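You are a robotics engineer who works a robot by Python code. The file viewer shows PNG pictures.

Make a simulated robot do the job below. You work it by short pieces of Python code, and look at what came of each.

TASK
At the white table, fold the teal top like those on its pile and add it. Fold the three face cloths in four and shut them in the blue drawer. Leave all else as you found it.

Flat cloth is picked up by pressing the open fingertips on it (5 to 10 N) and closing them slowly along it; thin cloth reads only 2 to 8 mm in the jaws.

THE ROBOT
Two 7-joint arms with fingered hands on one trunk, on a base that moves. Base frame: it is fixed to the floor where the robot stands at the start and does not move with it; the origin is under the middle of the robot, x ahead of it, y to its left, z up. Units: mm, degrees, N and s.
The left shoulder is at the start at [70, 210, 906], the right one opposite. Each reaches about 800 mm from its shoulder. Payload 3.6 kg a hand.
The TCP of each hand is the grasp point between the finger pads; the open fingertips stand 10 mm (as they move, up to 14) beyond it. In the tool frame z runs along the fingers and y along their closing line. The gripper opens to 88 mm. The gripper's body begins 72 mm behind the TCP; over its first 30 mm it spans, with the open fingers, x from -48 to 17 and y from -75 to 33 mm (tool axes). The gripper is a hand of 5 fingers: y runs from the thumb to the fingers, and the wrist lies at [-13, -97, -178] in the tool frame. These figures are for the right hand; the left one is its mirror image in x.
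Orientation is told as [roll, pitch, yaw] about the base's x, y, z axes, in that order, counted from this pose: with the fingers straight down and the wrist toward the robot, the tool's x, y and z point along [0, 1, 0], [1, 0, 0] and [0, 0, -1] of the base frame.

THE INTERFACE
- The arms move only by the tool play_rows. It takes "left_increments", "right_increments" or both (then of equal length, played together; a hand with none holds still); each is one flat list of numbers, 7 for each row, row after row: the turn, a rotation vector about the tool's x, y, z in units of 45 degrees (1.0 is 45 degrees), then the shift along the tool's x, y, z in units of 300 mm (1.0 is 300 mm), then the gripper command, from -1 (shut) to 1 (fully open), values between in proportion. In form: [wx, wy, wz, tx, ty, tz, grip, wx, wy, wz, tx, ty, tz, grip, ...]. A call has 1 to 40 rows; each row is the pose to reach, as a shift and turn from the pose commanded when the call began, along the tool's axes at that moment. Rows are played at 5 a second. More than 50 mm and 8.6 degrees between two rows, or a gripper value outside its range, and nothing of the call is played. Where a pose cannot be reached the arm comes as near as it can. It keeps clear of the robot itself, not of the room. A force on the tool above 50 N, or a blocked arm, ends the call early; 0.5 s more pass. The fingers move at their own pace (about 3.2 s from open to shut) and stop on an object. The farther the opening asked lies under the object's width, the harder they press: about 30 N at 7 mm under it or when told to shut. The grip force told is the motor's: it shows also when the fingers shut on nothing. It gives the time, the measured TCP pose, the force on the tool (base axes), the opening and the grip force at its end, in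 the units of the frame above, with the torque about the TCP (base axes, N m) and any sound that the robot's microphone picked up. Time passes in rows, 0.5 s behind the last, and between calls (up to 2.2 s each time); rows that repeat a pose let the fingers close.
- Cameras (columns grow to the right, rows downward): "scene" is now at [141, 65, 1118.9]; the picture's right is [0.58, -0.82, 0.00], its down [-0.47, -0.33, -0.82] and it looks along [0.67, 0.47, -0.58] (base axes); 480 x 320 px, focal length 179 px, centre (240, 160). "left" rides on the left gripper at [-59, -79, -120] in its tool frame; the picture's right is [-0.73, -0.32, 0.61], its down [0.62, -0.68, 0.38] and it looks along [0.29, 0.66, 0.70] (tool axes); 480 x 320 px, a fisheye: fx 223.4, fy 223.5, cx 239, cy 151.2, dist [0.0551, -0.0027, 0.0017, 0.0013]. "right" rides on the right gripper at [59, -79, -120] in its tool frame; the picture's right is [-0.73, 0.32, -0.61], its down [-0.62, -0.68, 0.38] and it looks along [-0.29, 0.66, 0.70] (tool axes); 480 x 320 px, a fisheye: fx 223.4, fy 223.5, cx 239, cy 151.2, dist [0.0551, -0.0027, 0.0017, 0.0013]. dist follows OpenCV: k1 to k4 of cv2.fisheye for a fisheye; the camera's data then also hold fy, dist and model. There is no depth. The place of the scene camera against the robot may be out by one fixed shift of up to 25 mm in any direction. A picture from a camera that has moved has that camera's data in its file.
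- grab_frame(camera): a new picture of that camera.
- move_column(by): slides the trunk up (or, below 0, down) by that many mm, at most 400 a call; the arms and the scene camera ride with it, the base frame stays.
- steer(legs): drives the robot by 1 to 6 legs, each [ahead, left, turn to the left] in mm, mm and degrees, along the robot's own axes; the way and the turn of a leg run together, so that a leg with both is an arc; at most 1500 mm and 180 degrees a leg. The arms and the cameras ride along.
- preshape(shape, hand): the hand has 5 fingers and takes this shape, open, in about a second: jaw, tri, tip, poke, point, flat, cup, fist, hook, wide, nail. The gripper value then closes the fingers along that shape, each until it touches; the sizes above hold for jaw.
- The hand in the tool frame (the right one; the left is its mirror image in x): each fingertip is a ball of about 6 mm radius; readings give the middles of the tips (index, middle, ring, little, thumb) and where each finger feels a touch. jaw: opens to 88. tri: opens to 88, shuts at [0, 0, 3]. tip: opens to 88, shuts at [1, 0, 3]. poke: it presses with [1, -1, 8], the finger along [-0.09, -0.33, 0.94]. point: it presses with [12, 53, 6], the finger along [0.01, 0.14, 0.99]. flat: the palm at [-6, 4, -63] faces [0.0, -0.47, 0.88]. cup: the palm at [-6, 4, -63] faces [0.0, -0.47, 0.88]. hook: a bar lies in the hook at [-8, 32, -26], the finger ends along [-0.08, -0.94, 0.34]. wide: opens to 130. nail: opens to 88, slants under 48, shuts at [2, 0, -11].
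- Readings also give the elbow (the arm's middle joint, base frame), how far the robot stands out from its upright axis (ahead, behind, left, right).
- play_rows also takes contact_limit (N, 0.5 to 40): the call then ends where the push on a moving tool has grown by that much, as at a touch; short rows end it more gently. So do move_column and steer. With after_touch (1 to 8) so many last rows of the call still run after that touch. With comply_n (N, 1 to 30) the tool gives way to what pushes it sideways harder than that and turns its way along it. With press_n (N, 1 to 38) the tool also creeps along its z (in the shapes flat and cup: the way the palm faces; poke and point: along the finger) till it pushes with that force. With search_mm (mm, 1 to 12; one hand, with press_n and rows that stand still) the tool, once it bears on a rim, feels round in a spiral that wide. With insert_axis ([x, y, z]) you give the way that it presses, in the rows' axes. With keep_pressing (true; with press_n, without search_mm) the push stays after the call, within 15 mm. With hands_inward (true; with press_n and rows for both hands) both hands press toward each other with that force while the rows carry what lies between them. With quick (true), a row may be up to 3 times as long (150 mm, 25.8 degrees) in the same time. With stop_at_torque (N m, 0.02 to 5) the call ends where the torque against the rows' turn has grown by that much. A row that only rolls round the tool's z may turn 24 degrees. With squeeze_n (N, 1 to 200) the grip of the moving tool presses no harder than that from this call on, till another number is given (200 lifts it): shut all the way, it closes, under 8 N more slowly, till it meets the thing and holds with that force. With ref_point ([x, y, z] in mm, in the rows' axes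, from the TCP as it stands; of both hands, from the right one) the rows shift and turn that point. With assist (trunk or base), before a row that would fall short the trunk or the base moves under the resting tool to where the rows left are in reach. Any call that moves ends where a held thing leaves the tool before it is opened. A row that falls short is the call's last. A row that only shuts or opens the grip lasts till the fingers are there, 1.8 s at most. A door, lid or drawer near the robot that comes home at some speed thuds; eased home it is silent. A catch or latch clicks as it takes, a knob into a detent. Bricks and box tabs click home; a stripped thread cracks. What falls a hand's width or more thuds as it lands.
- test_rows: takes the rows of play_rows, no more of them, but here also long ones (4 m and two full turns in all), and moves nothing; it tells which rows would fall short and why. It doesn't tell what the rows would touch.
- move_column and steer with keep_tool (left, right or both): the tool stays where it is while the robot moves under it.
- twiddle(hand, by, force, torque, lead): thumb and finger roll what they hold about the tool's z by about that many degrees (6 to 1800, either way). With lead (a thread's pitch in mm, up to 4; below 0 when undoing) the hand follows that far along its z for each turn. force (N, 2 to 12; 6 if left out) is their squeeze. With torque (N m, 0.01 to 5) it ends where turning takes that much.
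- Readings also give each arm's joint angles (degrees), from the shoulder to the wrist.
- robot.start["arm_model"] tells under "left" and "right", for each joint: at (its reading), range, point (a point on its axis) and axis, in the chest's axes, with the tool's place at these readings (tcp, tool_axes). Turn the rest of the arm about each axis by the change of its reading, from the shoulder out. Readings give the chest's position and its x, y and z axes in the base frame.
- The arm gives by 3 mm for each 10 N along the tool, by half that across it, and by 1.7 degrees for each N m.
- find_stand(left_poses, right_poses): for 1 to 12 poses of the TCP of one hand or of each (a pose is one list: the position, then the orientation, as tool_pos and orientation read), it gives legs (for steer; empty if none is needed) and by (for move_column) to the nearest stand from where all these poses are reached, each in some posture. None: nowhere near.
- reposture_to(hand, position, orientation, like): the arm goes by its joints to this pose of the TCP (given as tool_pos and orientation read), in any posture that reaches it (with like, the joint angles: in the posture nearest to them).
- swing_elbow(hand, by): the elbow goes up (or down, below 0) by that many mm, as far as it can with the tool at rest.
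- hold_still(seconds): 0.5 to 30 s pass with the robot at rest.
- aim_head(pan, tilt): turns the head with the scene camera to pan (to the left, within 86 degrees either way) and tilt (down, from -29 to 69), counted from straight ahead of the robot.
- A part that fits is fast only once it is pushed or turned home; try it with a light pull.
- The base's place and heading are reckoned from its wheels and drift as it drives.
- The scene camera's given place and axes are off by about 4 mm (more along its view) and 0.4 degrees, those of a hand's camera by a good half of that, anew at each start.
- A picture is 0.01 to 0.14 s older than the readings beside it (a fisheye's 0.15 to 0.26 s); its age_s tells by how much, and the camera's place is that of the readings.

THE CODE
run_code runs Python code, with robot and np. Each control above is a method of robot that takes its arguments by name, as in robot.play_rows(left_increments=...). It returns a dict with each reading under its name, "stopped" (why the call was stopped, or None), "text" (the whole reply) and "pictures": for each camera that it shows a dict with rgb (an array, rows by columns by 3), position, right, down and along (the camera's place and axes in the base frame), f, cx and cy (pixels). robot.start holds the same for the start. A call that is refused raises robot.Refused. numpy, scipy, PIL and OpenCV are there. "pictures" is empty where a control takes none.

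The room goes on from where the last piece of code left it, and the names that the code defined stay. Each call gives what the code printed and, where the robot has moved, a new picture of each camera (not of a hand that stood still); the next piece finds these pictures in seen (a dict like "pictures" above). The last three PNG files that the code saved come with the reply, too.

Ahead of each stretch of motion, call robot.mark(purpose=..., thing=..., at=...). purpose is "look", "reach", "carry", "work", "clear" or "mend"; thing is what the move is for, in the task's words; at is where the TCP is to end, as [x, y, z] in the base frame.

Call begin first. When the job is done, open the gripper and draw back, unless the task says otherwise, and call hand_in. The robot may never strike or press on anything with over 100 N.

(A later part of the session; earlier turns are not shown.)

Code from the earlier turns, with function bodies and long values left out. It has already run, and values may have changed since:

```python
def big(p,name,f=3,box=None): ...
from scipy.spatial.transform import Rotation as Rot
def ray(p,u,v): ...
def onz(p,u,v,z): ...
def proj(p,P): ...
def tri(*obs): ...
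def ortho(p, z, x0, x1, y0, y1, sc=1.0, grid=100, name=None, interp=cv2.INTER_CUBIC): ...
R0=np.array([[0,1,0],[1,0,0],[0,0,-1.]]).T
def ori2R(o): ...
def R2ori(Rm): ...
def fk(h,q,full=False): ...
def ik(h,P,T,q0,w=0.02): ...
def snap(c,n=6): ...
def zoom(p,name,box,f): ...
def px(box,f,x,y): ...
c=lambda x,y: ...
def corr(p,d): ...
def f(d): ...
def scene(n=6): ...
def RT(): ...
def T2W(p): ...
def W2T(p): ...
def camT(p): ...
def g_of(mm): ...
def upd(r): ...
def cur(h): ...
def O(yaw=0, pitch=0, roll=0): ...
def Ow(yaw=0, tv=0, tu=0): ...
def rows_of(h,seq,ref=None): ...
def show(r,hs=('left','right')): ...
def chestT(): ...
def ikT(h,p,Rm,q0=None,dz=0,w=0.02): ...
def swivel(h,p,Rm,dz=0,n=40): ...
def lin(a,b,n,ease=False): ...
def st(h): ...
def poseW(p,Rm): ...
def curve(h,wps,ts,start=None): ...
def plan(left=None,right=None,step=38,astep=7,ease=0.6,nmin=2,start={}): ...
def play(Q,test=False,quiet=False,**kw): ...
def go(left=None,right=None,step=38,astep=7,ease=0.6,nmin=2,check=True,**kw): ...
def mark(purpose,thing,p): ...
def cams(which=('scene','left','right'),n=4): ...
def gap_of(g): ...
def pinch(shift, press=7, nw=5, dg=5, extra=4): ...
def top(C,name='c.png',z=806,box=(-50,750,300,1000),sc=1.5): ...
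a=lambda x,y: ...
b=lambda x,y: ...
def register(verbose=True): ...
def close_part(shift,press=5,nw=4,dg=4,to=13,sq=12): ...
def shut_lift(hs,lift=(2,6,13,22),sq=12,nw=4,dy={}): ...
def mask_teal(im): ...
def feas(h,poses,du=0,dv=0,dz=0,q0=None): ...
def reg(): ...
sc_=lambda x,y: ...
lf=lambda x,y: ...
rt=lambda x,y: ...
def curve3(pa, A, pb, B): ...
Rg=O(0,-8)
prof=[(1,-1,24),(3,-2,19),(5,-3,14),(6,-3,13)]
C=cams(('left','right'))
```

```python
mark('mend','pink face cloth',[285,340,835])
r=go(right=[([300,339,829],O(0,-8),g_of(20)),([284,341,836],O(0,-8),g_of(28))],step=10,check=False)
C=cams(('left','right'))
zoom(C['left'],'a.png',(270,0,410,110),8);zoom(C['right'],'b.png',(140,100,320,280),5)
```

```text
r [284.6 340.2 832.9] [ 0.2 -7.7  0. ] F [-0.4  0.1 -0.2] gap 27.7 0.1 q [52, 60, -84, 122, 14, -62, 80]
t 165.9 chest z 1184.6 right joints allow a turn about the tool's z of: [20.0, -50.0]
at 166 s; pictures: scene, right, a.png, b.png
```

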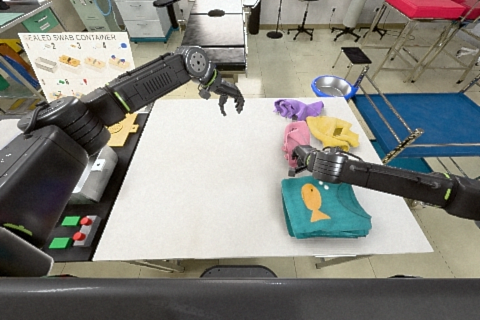

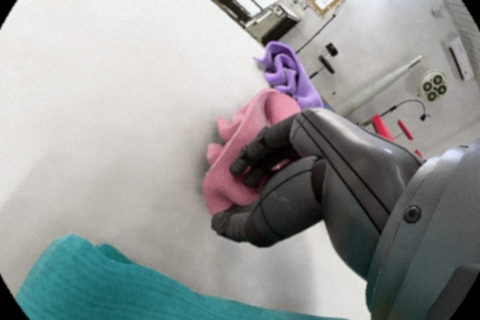

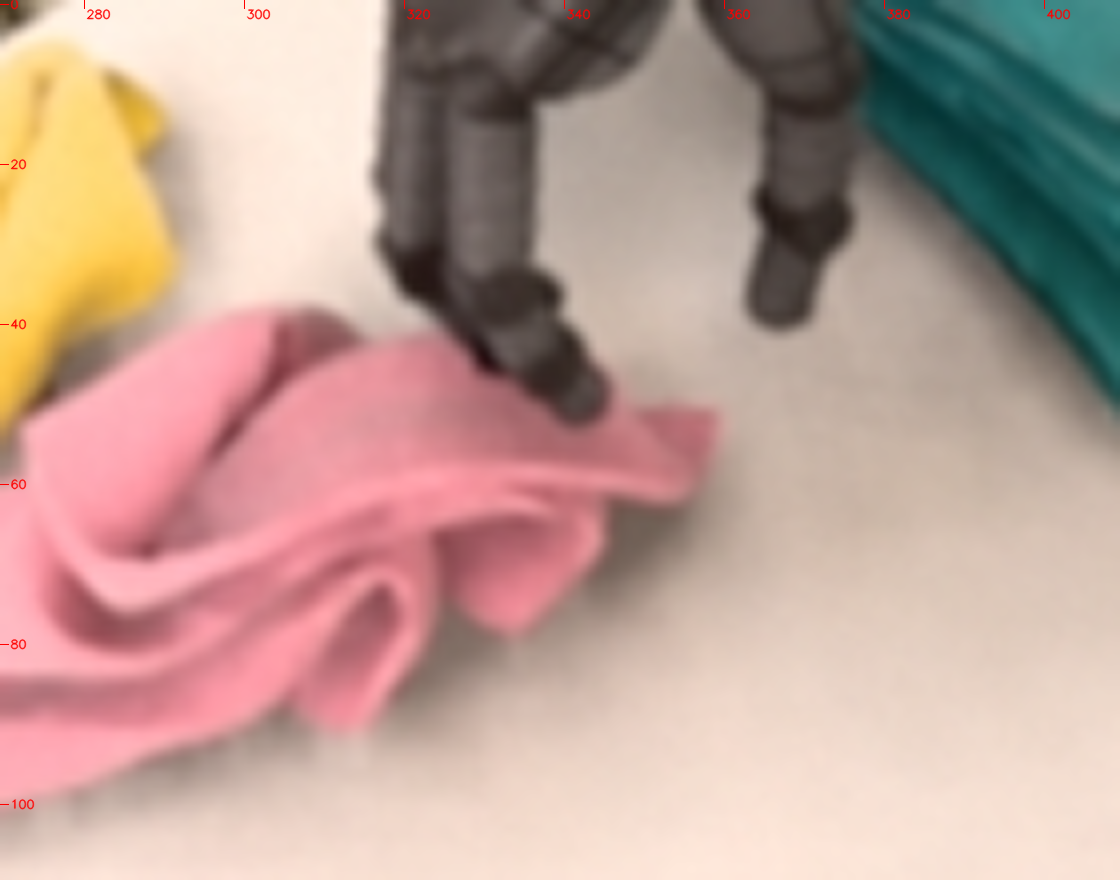

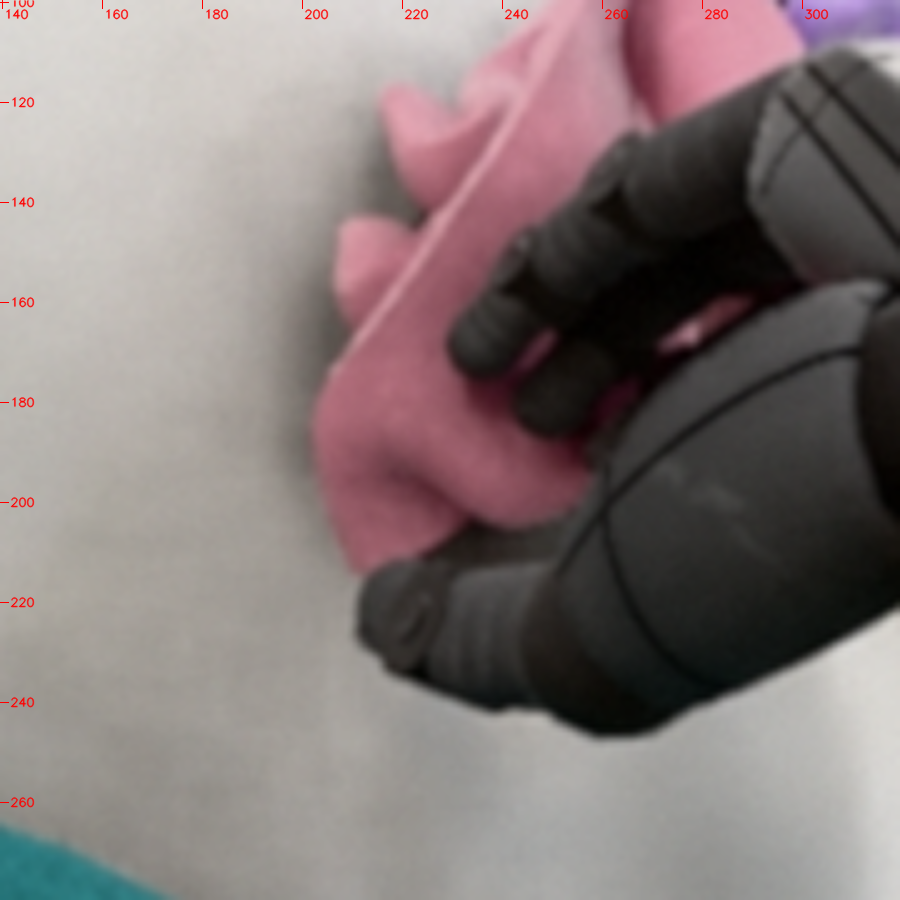

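```python
lf=lambda x,y:px((270,0),8,x,y); rt=lambda x,y:px((140,100),5,x,y)
tip,e=tri((C['left'],*lf(718,412)),(C['right'],*rt(358,575)));print(tip,e)
print(tri((C['left'],*lf(680,500)),(C['right'],*rt(314,420))))
Rg=O(0,-16)
r=go(right=[([tip[0]+8,tip[1]+2,816],Rg,g_of(26))],step=8,check=False)
p0=np.array([tip[0]+8,tip[1]+2,816.])
prof=[(2,-1,22),(4,-2,18),(6,-3,13),(7,-3,13)]
r=play({'right':[(p0+[du,0,dz],Rg,g_of(g)) for du,dz,g in prof]},squeeze_n=12);print(r['right_fingertips'])
C=cams(('left','right'))
zoom(C['left'],'a.png',(270,0,410,110),8);zoom(C['right'],'b.png',(140,100,320,280),5)
```

```text
[282.5 332.7 801.7] [1.0, 1.0]
(array([299.5, 351.9, 804.3]), [0.2, 0.2])
r [289.8 335.  817.2] [ -0.  -15.8   0. ] F [-0.9  0.7  1.6] gap 25.6 0.1 q [45, 60, -84, 120, -2, -59, 87]
t 167.2 chest z 1184.6 right joints allow a turn about the tool's z of: [20.0, -70.0]
r [298.3 334.7 814.3] [ -0.2 -16.2   0. ] F [0.1 0.5 6. ] gap 12.2 6.1 q [45, 59, -83, 118, -2, -58, 87]
t 168.6 chest z 1184.6 right joints allow a turn about the tool's z of: [20.0, -70.0]
[[5.0, 8.2, 1.5], [-9.2, 11.3, 1.9], [-23.0, 9.6, -0.4], [-36.6, 10.0, -9.8], [1.2, -0.1, -1.0]]
at 169 s; pictures: scene, right, a.png, b.png
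```

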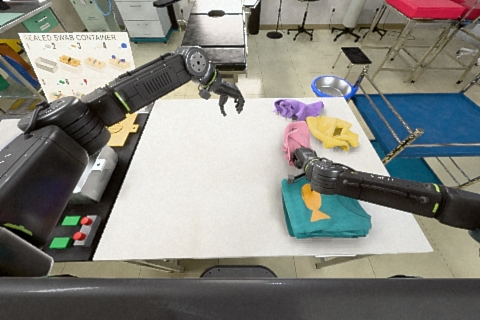

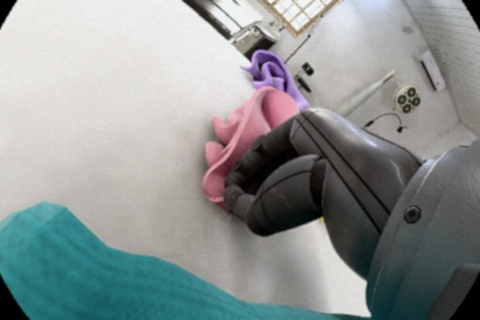

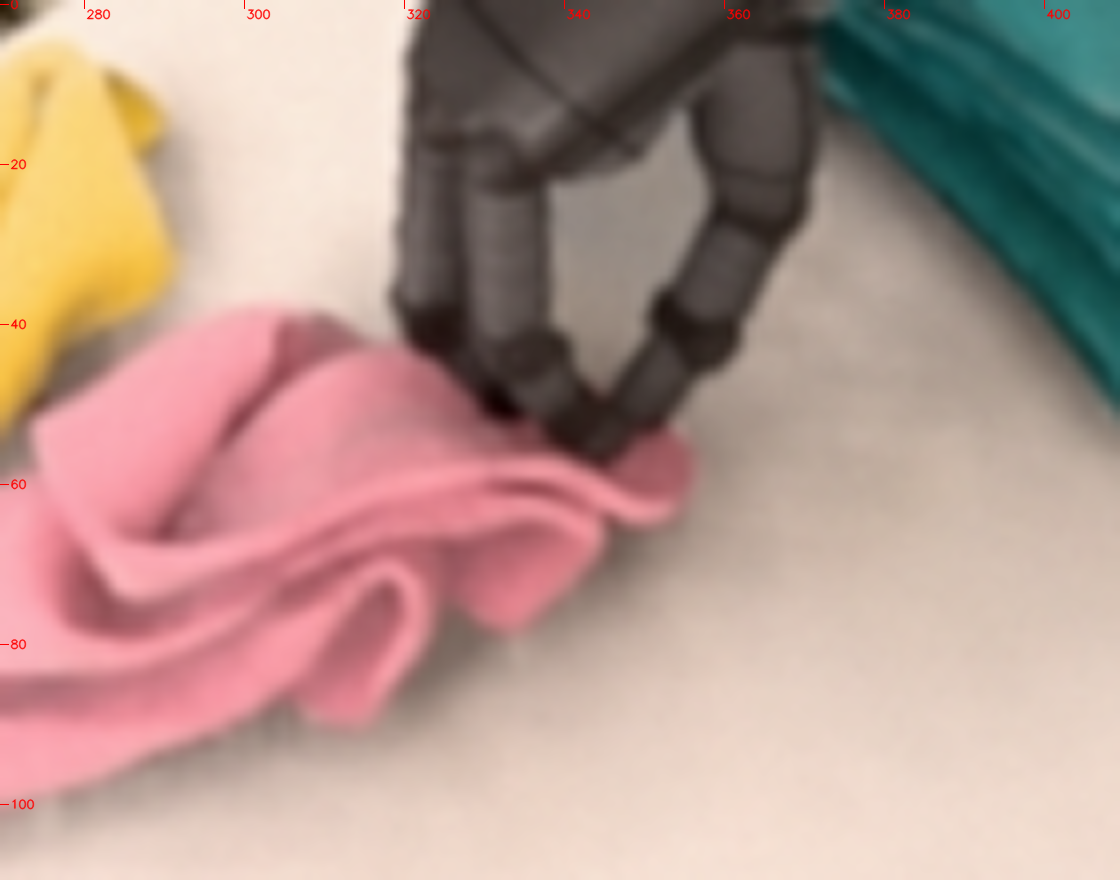

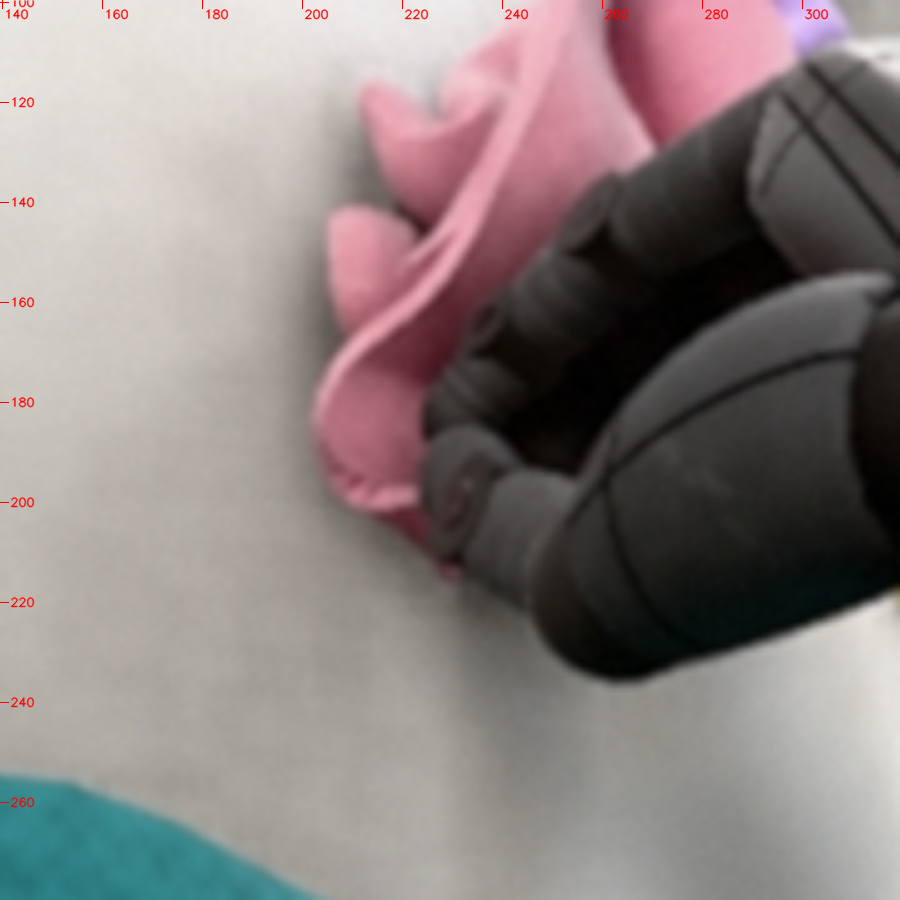

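```python
r=shut_lift(['right'],nw=3,lift=(2,6,14,24,32))
C=cams(('left','right'))
zoom(C['left'],'a.png',(270,0,410,110),8);zoom(C['right'],'b.png',(140,100,320,280),5)
```

```text
STOPPED: stopped in row 8 (right hand): the held thing left the tool; the commanded pose is now the measured one
r [288.6 334.4 842.4] [ -0.1 -16.    0. ] F [-0.5 -0.2 -0.2] gap 0.0 11.8 q [48, 62, -84, 124, 1, -61, 86]
t 170.8 chest z 1184.7 right joints allow a turn about the tool's z of: [20.0, -60.0] | stopped in row 8 (right hand): the held thing left the tool; the commanded pose is now the measured one
[[4.9, 4.3, 4.3], [-10.2, 4.1, 4.6], [-23.2, 0.5, 0.8], [-36.3, 1.4, -10.2], [0.2, -5.7, 3.0]]
at 171 s; pictures: scene, right, a.png, b.png
```

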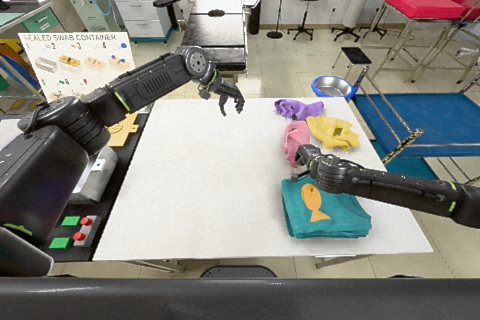

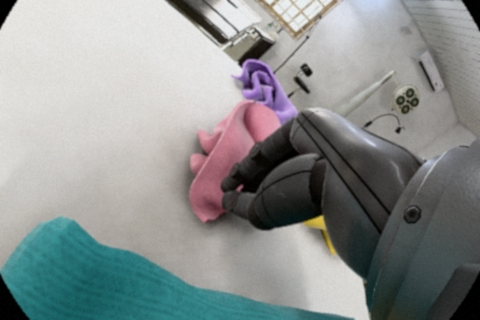

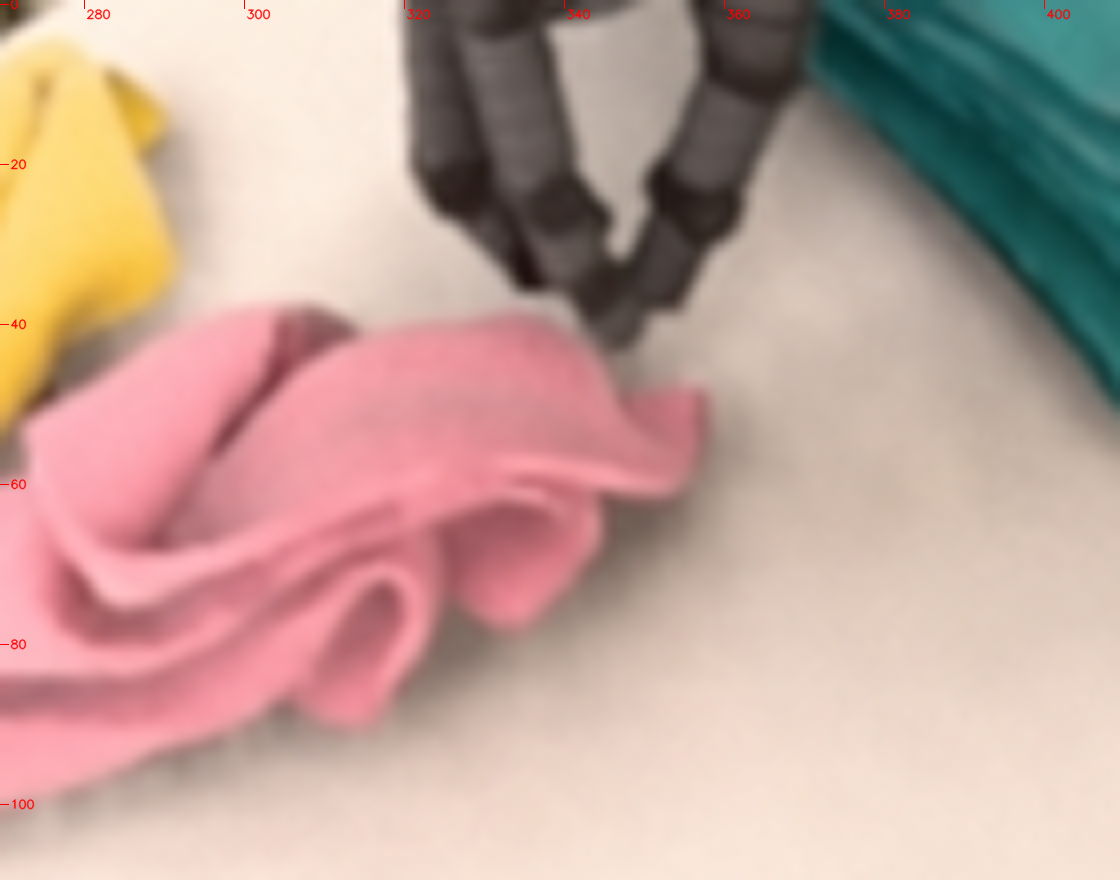

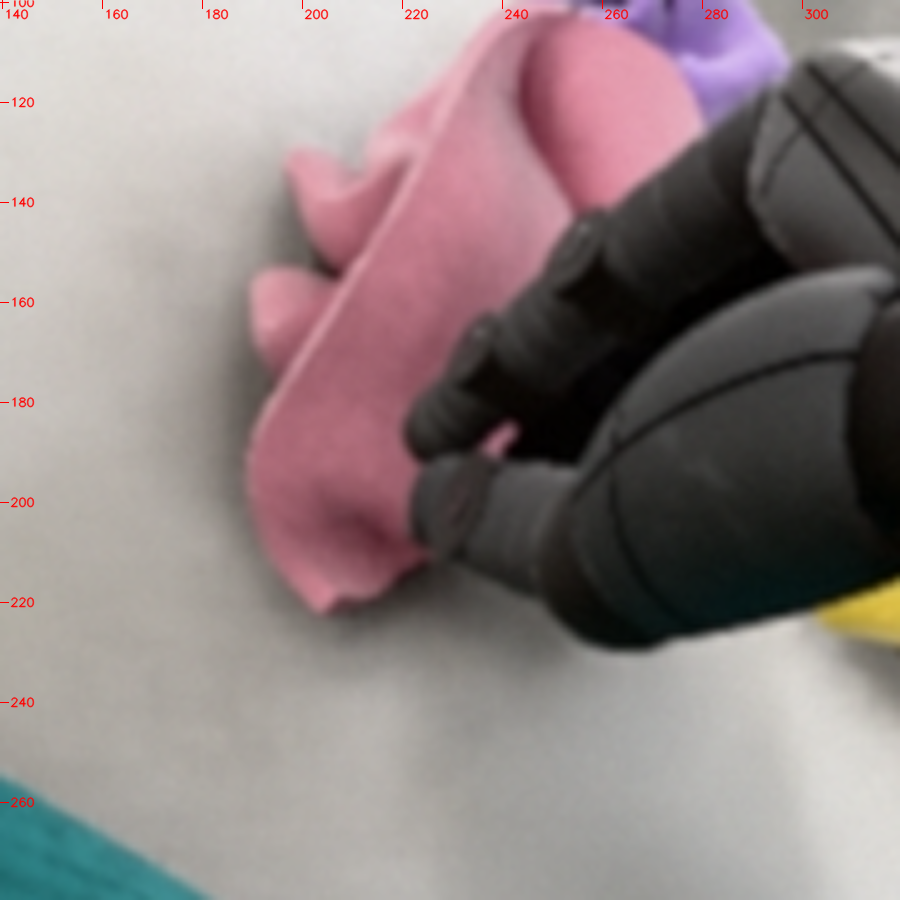

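```python
print('tip',tri((C['left'],*lf(705,388)),(C['right'],*rt(323,613))))
for x in curve3(C['right'],[rt(275,565),rt(250,490),rt(265,415),rt(330,315)],C['left'],[lf(705,388),lf(705,440),lf(675,493),lf(610,488),lf(560,462),lf(490,465),lf(380,490)]): print('L edge',x)
for x in curve3(C['right'],[rt(370,595),rt(420,562)],C['left'],[lf(705,388),lf(670,392),lf(625,405),lf(590,360),lf(540,318)]): print('R edge',x)
```

```text
tip (array([283.1, 329.6, 807.2]), [0.1, 0.1])
L edge (array([288.2, 338.6, 803.9]), 0.0)
L edge (array([296.3, 348. , 805.8]), 0.0)
L edge (array([290.2, 357.7, 827.2]), 0.0)
L edge (array([316.9, 354.9, 827.4]), 0.0)
R edge (array([294.4, 320.9, 803.9]), 0.0)
R edge (array([300.1, 317.7, 811.3]), 0.1)
at 171 s; pictures: none, as the robot has not moved
```

```python
mark('mend','pink face cloth',[301,333,811])
Rg=Ow(82,-14,0)
r=go(right=[([294,333,858],Ow(45,-15,0),g_of(24)),([300,333,850],Rg,g_of(42))])
r=go(right=[([301,333,811],Rg,g_of(42))],step=12,check=False)
p0=np.array([301,333,811.])
r=play({'right':[(p0,Rg,g_of(g)) for g in (37,32,27,22,17,13,13)]},squeeze_n=12);print(r['right_fingertips'])
C=cams(('left','right'))
zoom(C['left'],'a.png',(270,0,410,110),8);zoom(C['right'],'b.png',(140,100,320,280),5)
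```

```text
TEST 13 ['every row is in reach']
r [300.  332.8 850. ] [-13.9  -2.   81.9] F [-0.5  0.2  0.1] gap 41.6 0.0 q [85, 61, -114, 102, 113, -28, -68]
t 174.0 chest z 1184.8 right joints allow a turn about the tool's z of: [10.0, -160.0]
r [301.  333.8 812.5] [-14.   -2.2  82.5] F [-0.5  0.1  4.1] gap 41.6 0.0 q [78, 58, -111, 97, 116, -26, -74]
t 175.4 chest z 1184.9 right joints allow a turn about the tool's z of: [10.0, -170.0]
r [301.2 333.5 811.6] [-14.1  -1.8  82.3] F [-0.8  1.3  5.4] gap 14.0 7.8 q [78, 58, -111, 97, 115, -26, -73]
t 178.7 chest z 1184.9 left_mean force: [0.81, 0.95, -0.21] | right_mean force: [-0.84, 1.29, 5.54] | right joints allow a turn about the tool's z of: [10.0, -170.0]
[[5.1, 11.8, 1.7], [-8.7, 13.3, 1.9], [-24.0, 9.9, 0.9], [-35.9, 10.7, -9.6], [0.9, -4.8, -0.5]]
at 179 s; pictures: scene, right, a.png, b.png
```

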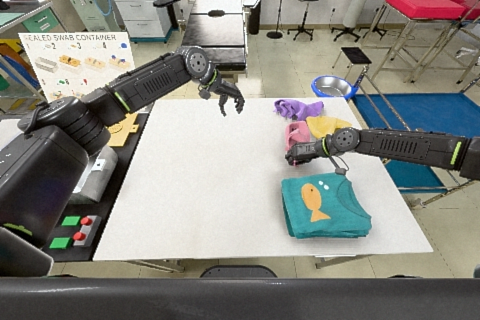

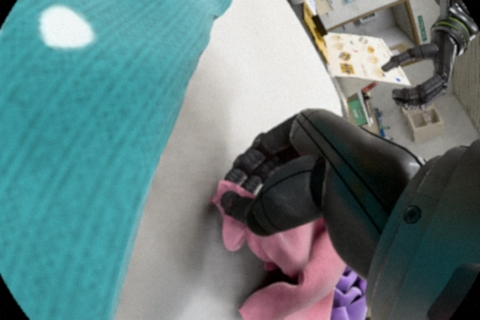

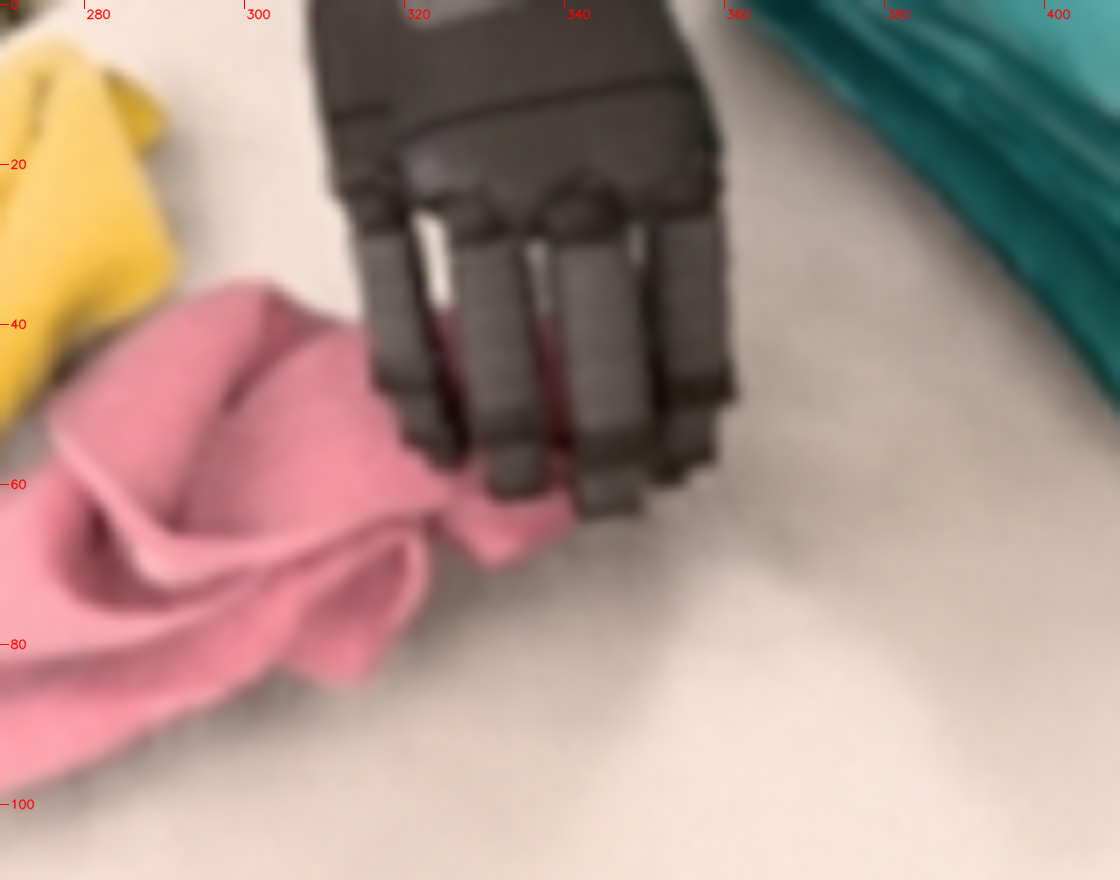

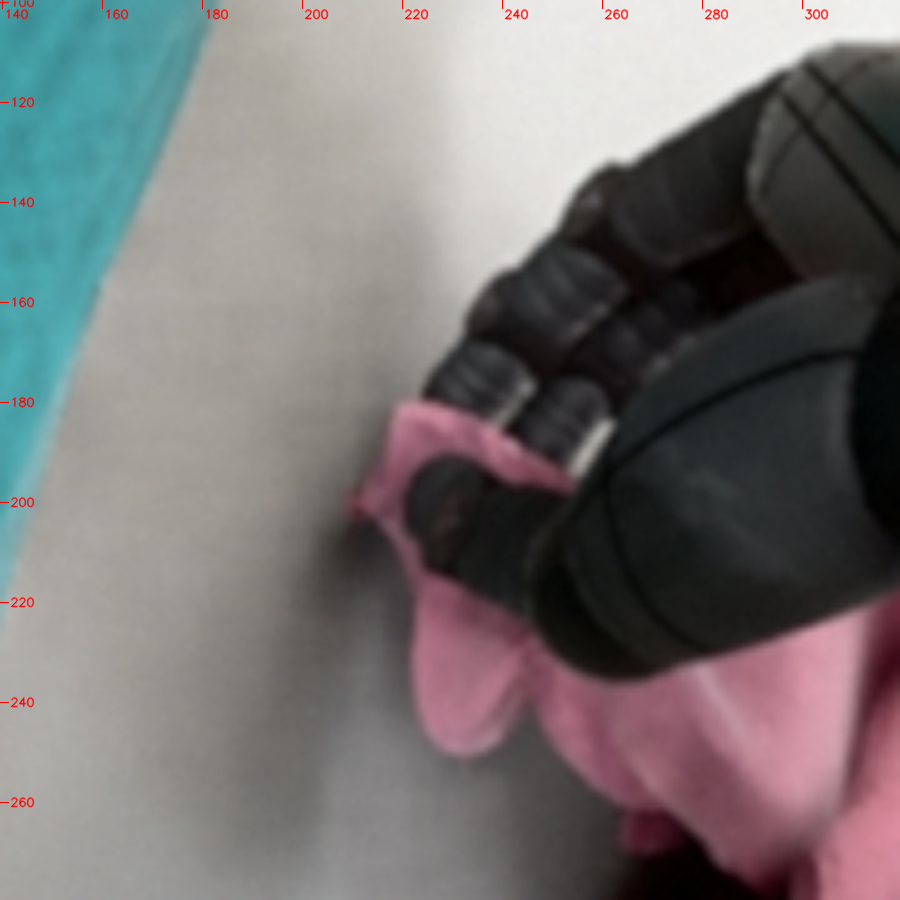

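```python
mark('carry','pink face cloth',[320,520,1160])
r=shut_lift(['right'],nw=3,lift=(2,6,14,26))
assert r['right_finger_gap']>0.5 or r['right_finger_force']>8
r=go(right=[([325,345,960],Ow(75,-12,0),-1),([335,420,1100],Ow(65,-15,10),-1),([330,520,1170],Ow(60,-20,20),-1)],
     left=[([380,640,960],O(-60),g_of(36)),([340,710,965],O(-50),g_of(36)),([310,750,970],O(-45),g_of(36))],step=30)
C=cams(n=2)
zoom(C['scene'],'c.png',(160,20,360,200),6);zoom(C['left'],'a.png',(160,0,480,240),4)
```

```text
r [294.5 332.5 834.1] [-13.9  -1.6  82.2] F [-0.3  0.3 -0.7] gap 10.3 12.0 q [84, 60, -115, 101, 114, -26, -69]
t 180.7 chest z 1185.3 right joints allow a turn about the tool's z of: [10.0, -170.0]
[[4.4, 10.0, 3.6], [-10.6, 11.6, 1.7], [-22.6, 7.2, -0.2], [-35.9, 9.1, -10.0], [1.4, -3.9, 0.8]]
TEST 15 ['every row is in reach']
l [309.8 749.7 969.8] [ -0.1  -0.1 -45.2] F [ 1.5  0.4 -0.2] gap 36.5 0.1 q [70, 66, -73, 115, 79, -55, 5]
r [ 331.   520.8 1170.5] [ -6.8 -27.2  58.1] F [-0.5  0.1 -0.5] gap 10.3 12.0 q [125, 45, -114, 114, 88, -20, 22]
t 185.2 chest z 1184.8 left joints allow a turn about the tool's z of: [90.0, -140.0] | right joints allow a turn about the tool's z of: [0.0, 0.0]
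at 186 s; pictures: scene, right, left, c.png, a.png
```

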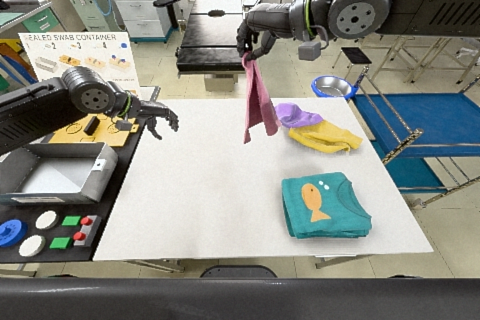

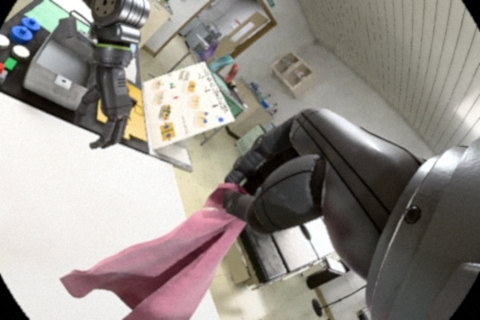

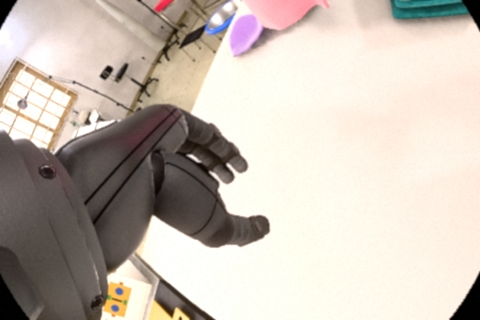

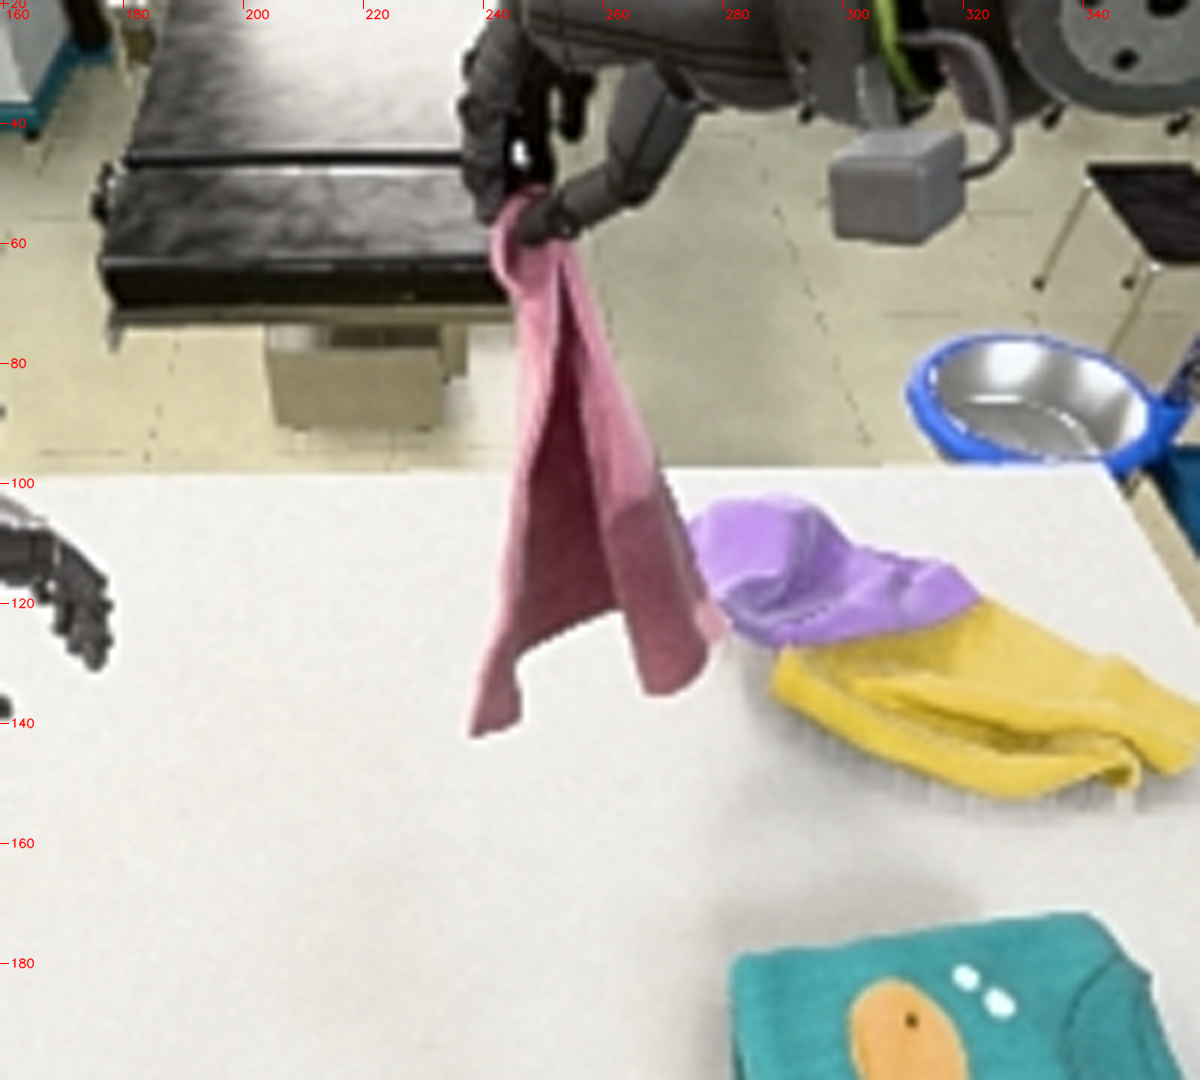

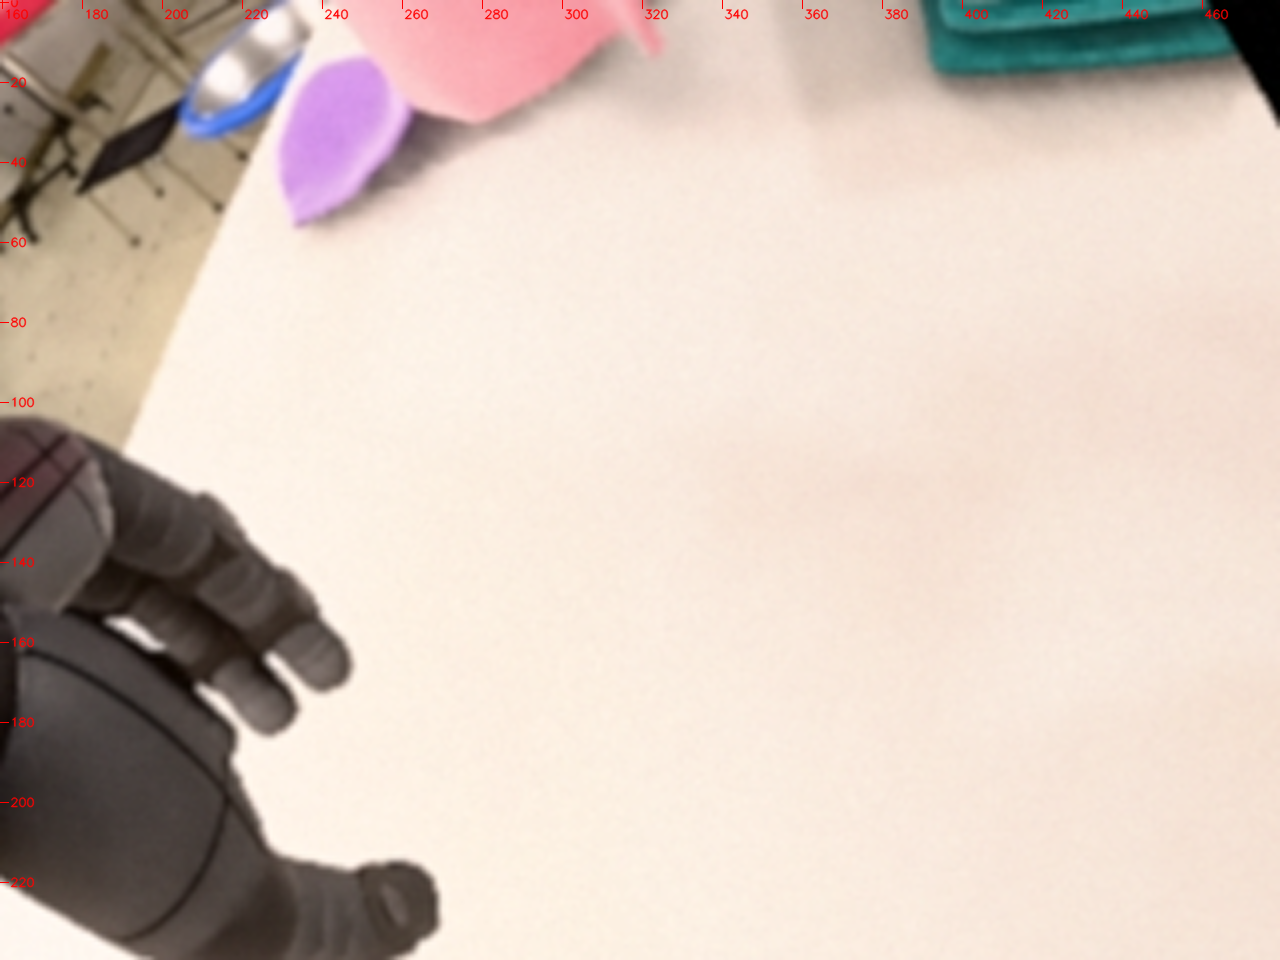

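```python
r=upd(robot.hold_still(seconds=1.0))
C=cams(n=1)
zoom(C['scene'],'c.png',(200,30,400,190),7);zoom(C['right'],'b.png',(20,160,280,320),5);ortho(C['scene'],805,250,750,-60,600,2,grid=50,name='a.png');
```

```text
at 189 s; pictures: scene, c.png, b.png, a.png
```

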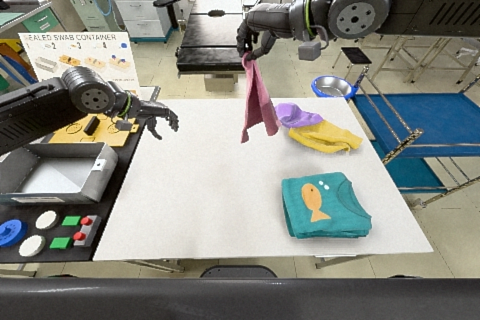

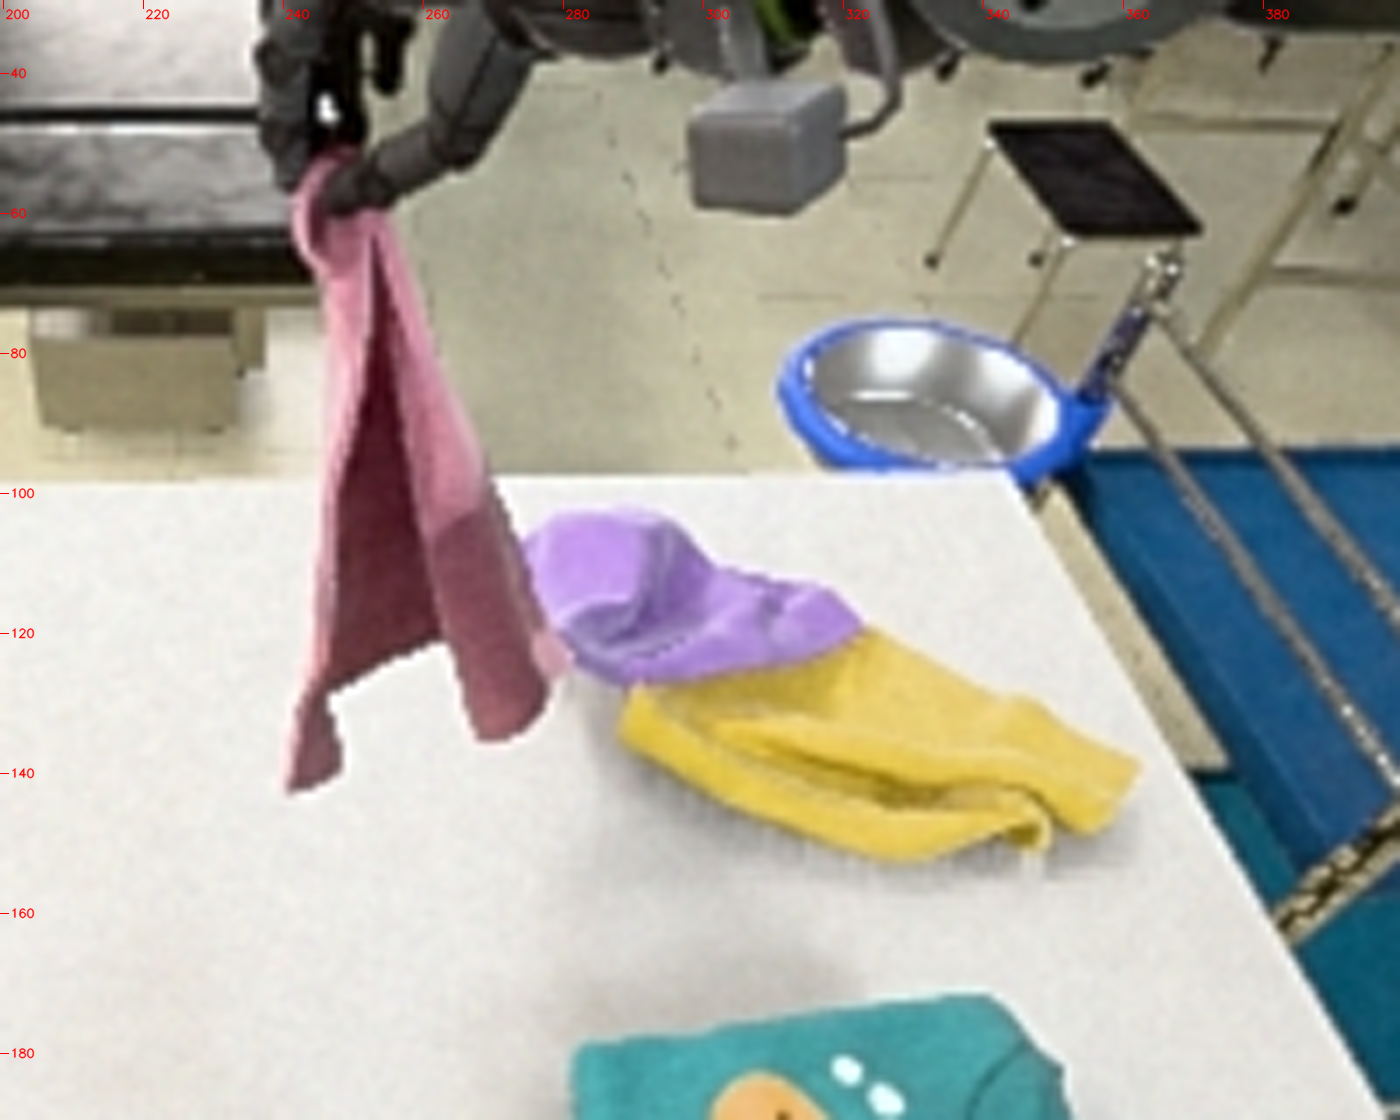

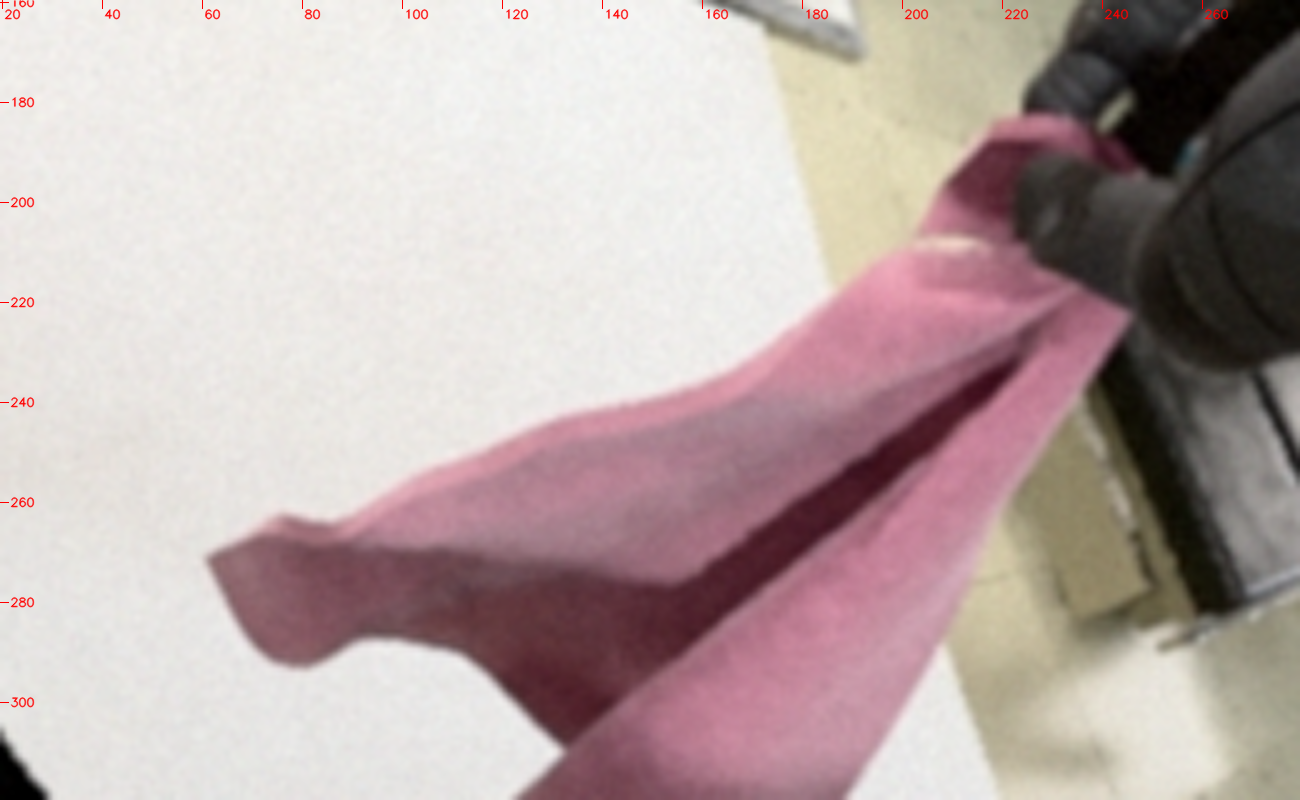

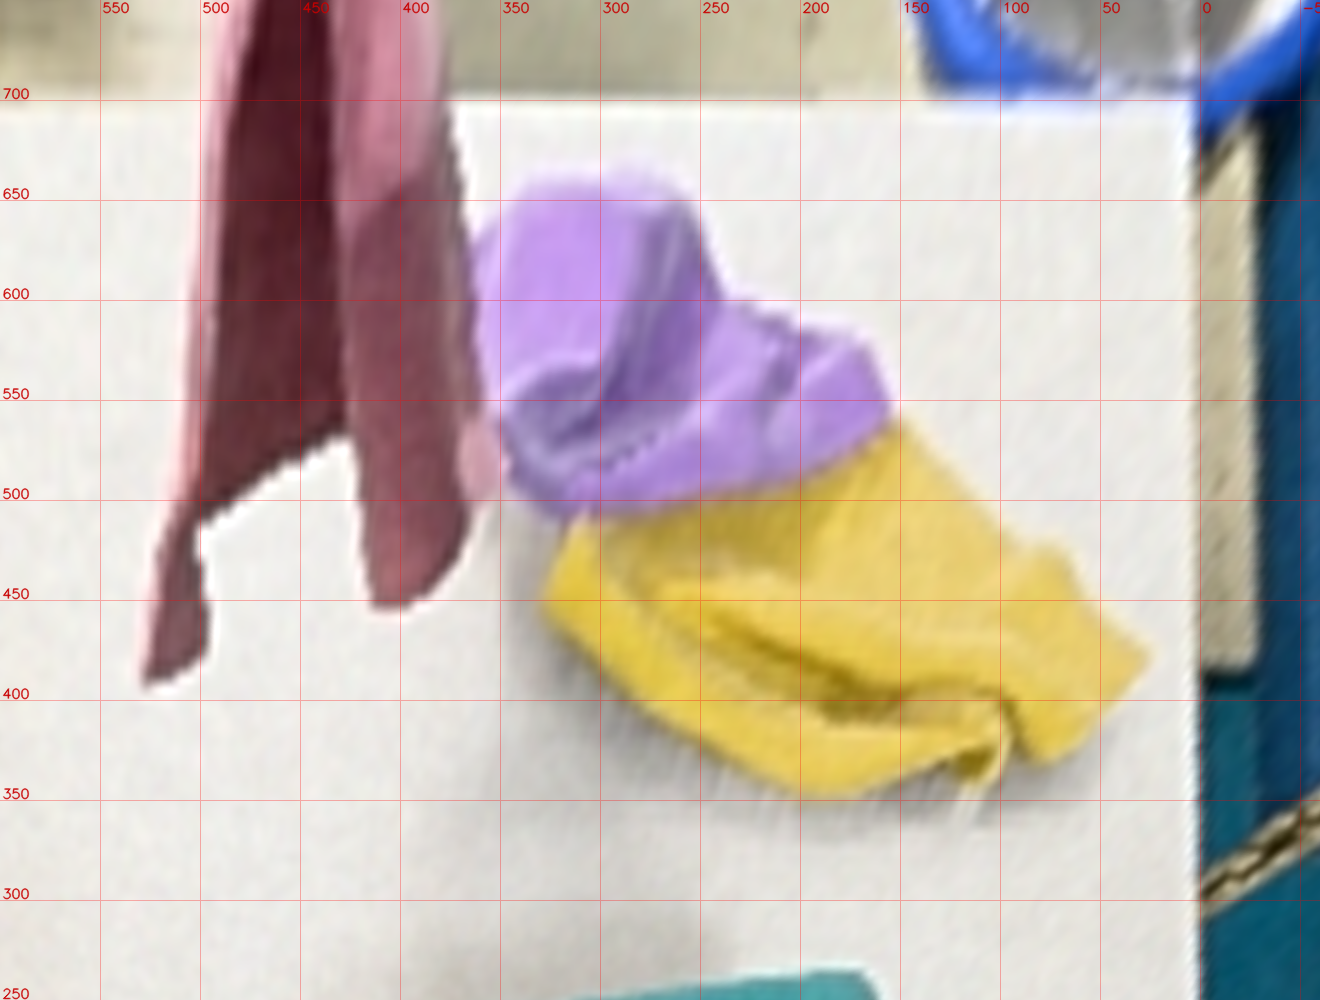

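```python
sc_=lambda x,y:px((200,30),7,x,y); rt=lambda x,y:px((20,160),5,x,y)
print('B',tri((C['scene'],*sc_(286,795)),(C['right'],*rt(207,557))))
print('B2',tri((C['scene'],*sc_(340,770)),(C['right'],*rt(295,665))))
print('notch',tri((C['scene'],*sc_(333,700)),(C['right'],*rt(375,636))))
zoom(C['left'],'a.png',(200,0,400,100),6);
o,d=ray(C['scene'],*sc_(490,742))
for z in (950,920,890,860,830): P=o+d*(z-o[2])/d[2];print(z,P,proj(C['left'],P),proj(C['right'],P))
o,d=ray(C['scene'],*sc_(565,670))
for z in (950,920,890,860,830): P=o+d*(z-o[2])/d[2];print(z,P,proj(C['left'],P),proj(C['right'],P))
```

```text
B (array([287.7, 532.2, 943.4]), [0.5, 0.5])
B2 (array([310.3, 507.8, 934. ]), [0.1, 0.1])
notch (array([320.2, 510. , 966.6]), [2.0, 2.0])
950 [311.2 442.4 950. ] [312.2 -24.1] [ 93.6 346.5]
920 [338.9 435.  920. ] [305.   -4.9] [106.9 348.9]
890 [366.6 427.7 890. ] [298.9  11.4] [117.4 350.6]
860 [394.3 420.3 860. ] [293.6  25.4] [126.  351.9]
830 [422.  412.9 830. ] [289.1  37.3] [133.1 352.7]
950 [355.3 402.7 950. ] [289.8 -26.1] [136.8 371.2]
920 [386.2 392.3 920. ] [284.  -9.] [147.3 371.2]
890 [417.2 382.  890. ] [279.1   5.5] [155.7 371.1]
860 [448.1 371.7 860. ] [274.9  18. ] [162.4 370.9]
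830 [479.1 361.4 830. ] [271.4  28.7] [167.9 370.6]
at 189 s; pictures: a.png
```

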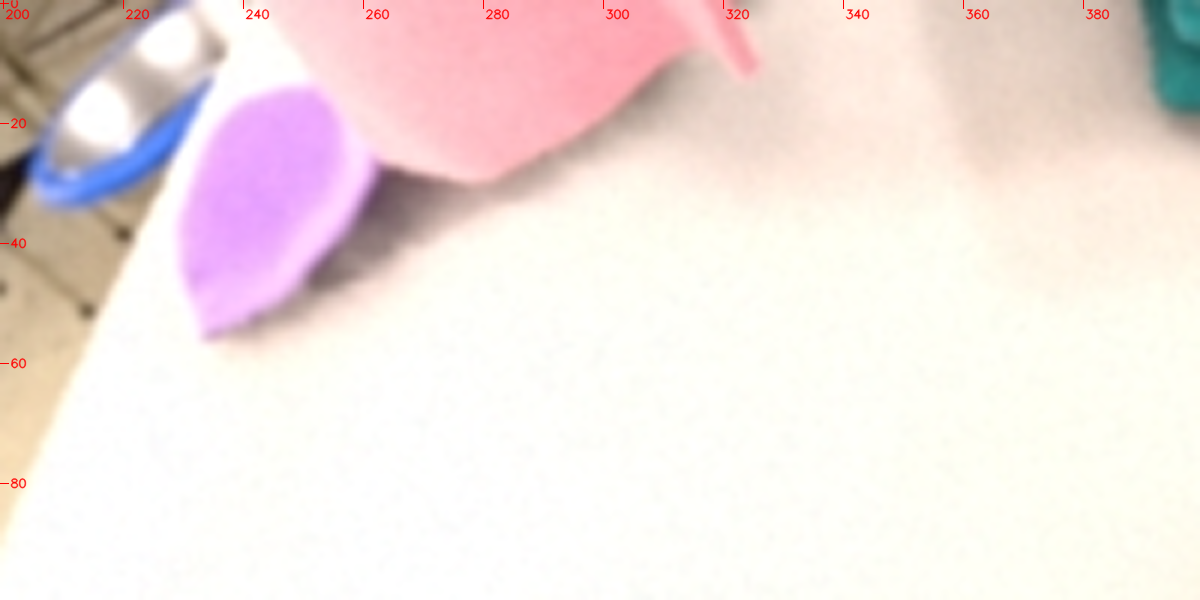

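```python
def frame(z,y):
    z=np.array(z,float);z/=np.linalg.norm(z);y=np.array(y,float);y-=z*(y@z);y/=np.linalg.norm(y)
    return np.array([np.cross(y,z),y,z]).T
def hs(yaw,roll): return Rot.from_euler('z',yaw,degrees=True).as_matrix()@Rot.from_euler('x',roll,degrees=True).as_matrix()@R0
G=np.array([300.5,520.7,953.7])
for yaw,roll in ((40,-60),(30,-60),(30,-70),(20,-60)):
    Rg=hs(yaw,roll);print(yaw,roll,feas('left',[(G-70*Rg[:,2],Rg),(G,Rg)]))
Rg=hs(32,-62)
Q=plan(left=[(G-75*Rg[:,2],Rg,g_of(36))]);play(Q,test=True)
```

```text
40 -60 [(0, 0, 138, 2), (0, 0, 123, 9)]
30 -60 [(0, 0, 138, 5), (0, 0, 124, 16)]
30 -70 [(0, 0, 136, 7), (0, 0, 123, 10)]
20 -60 [(0, 0, 135, 8), (0, 0, 124, 19)]
TEST 16 ['every row is in reach']
at 189 s; pictures: scene
```

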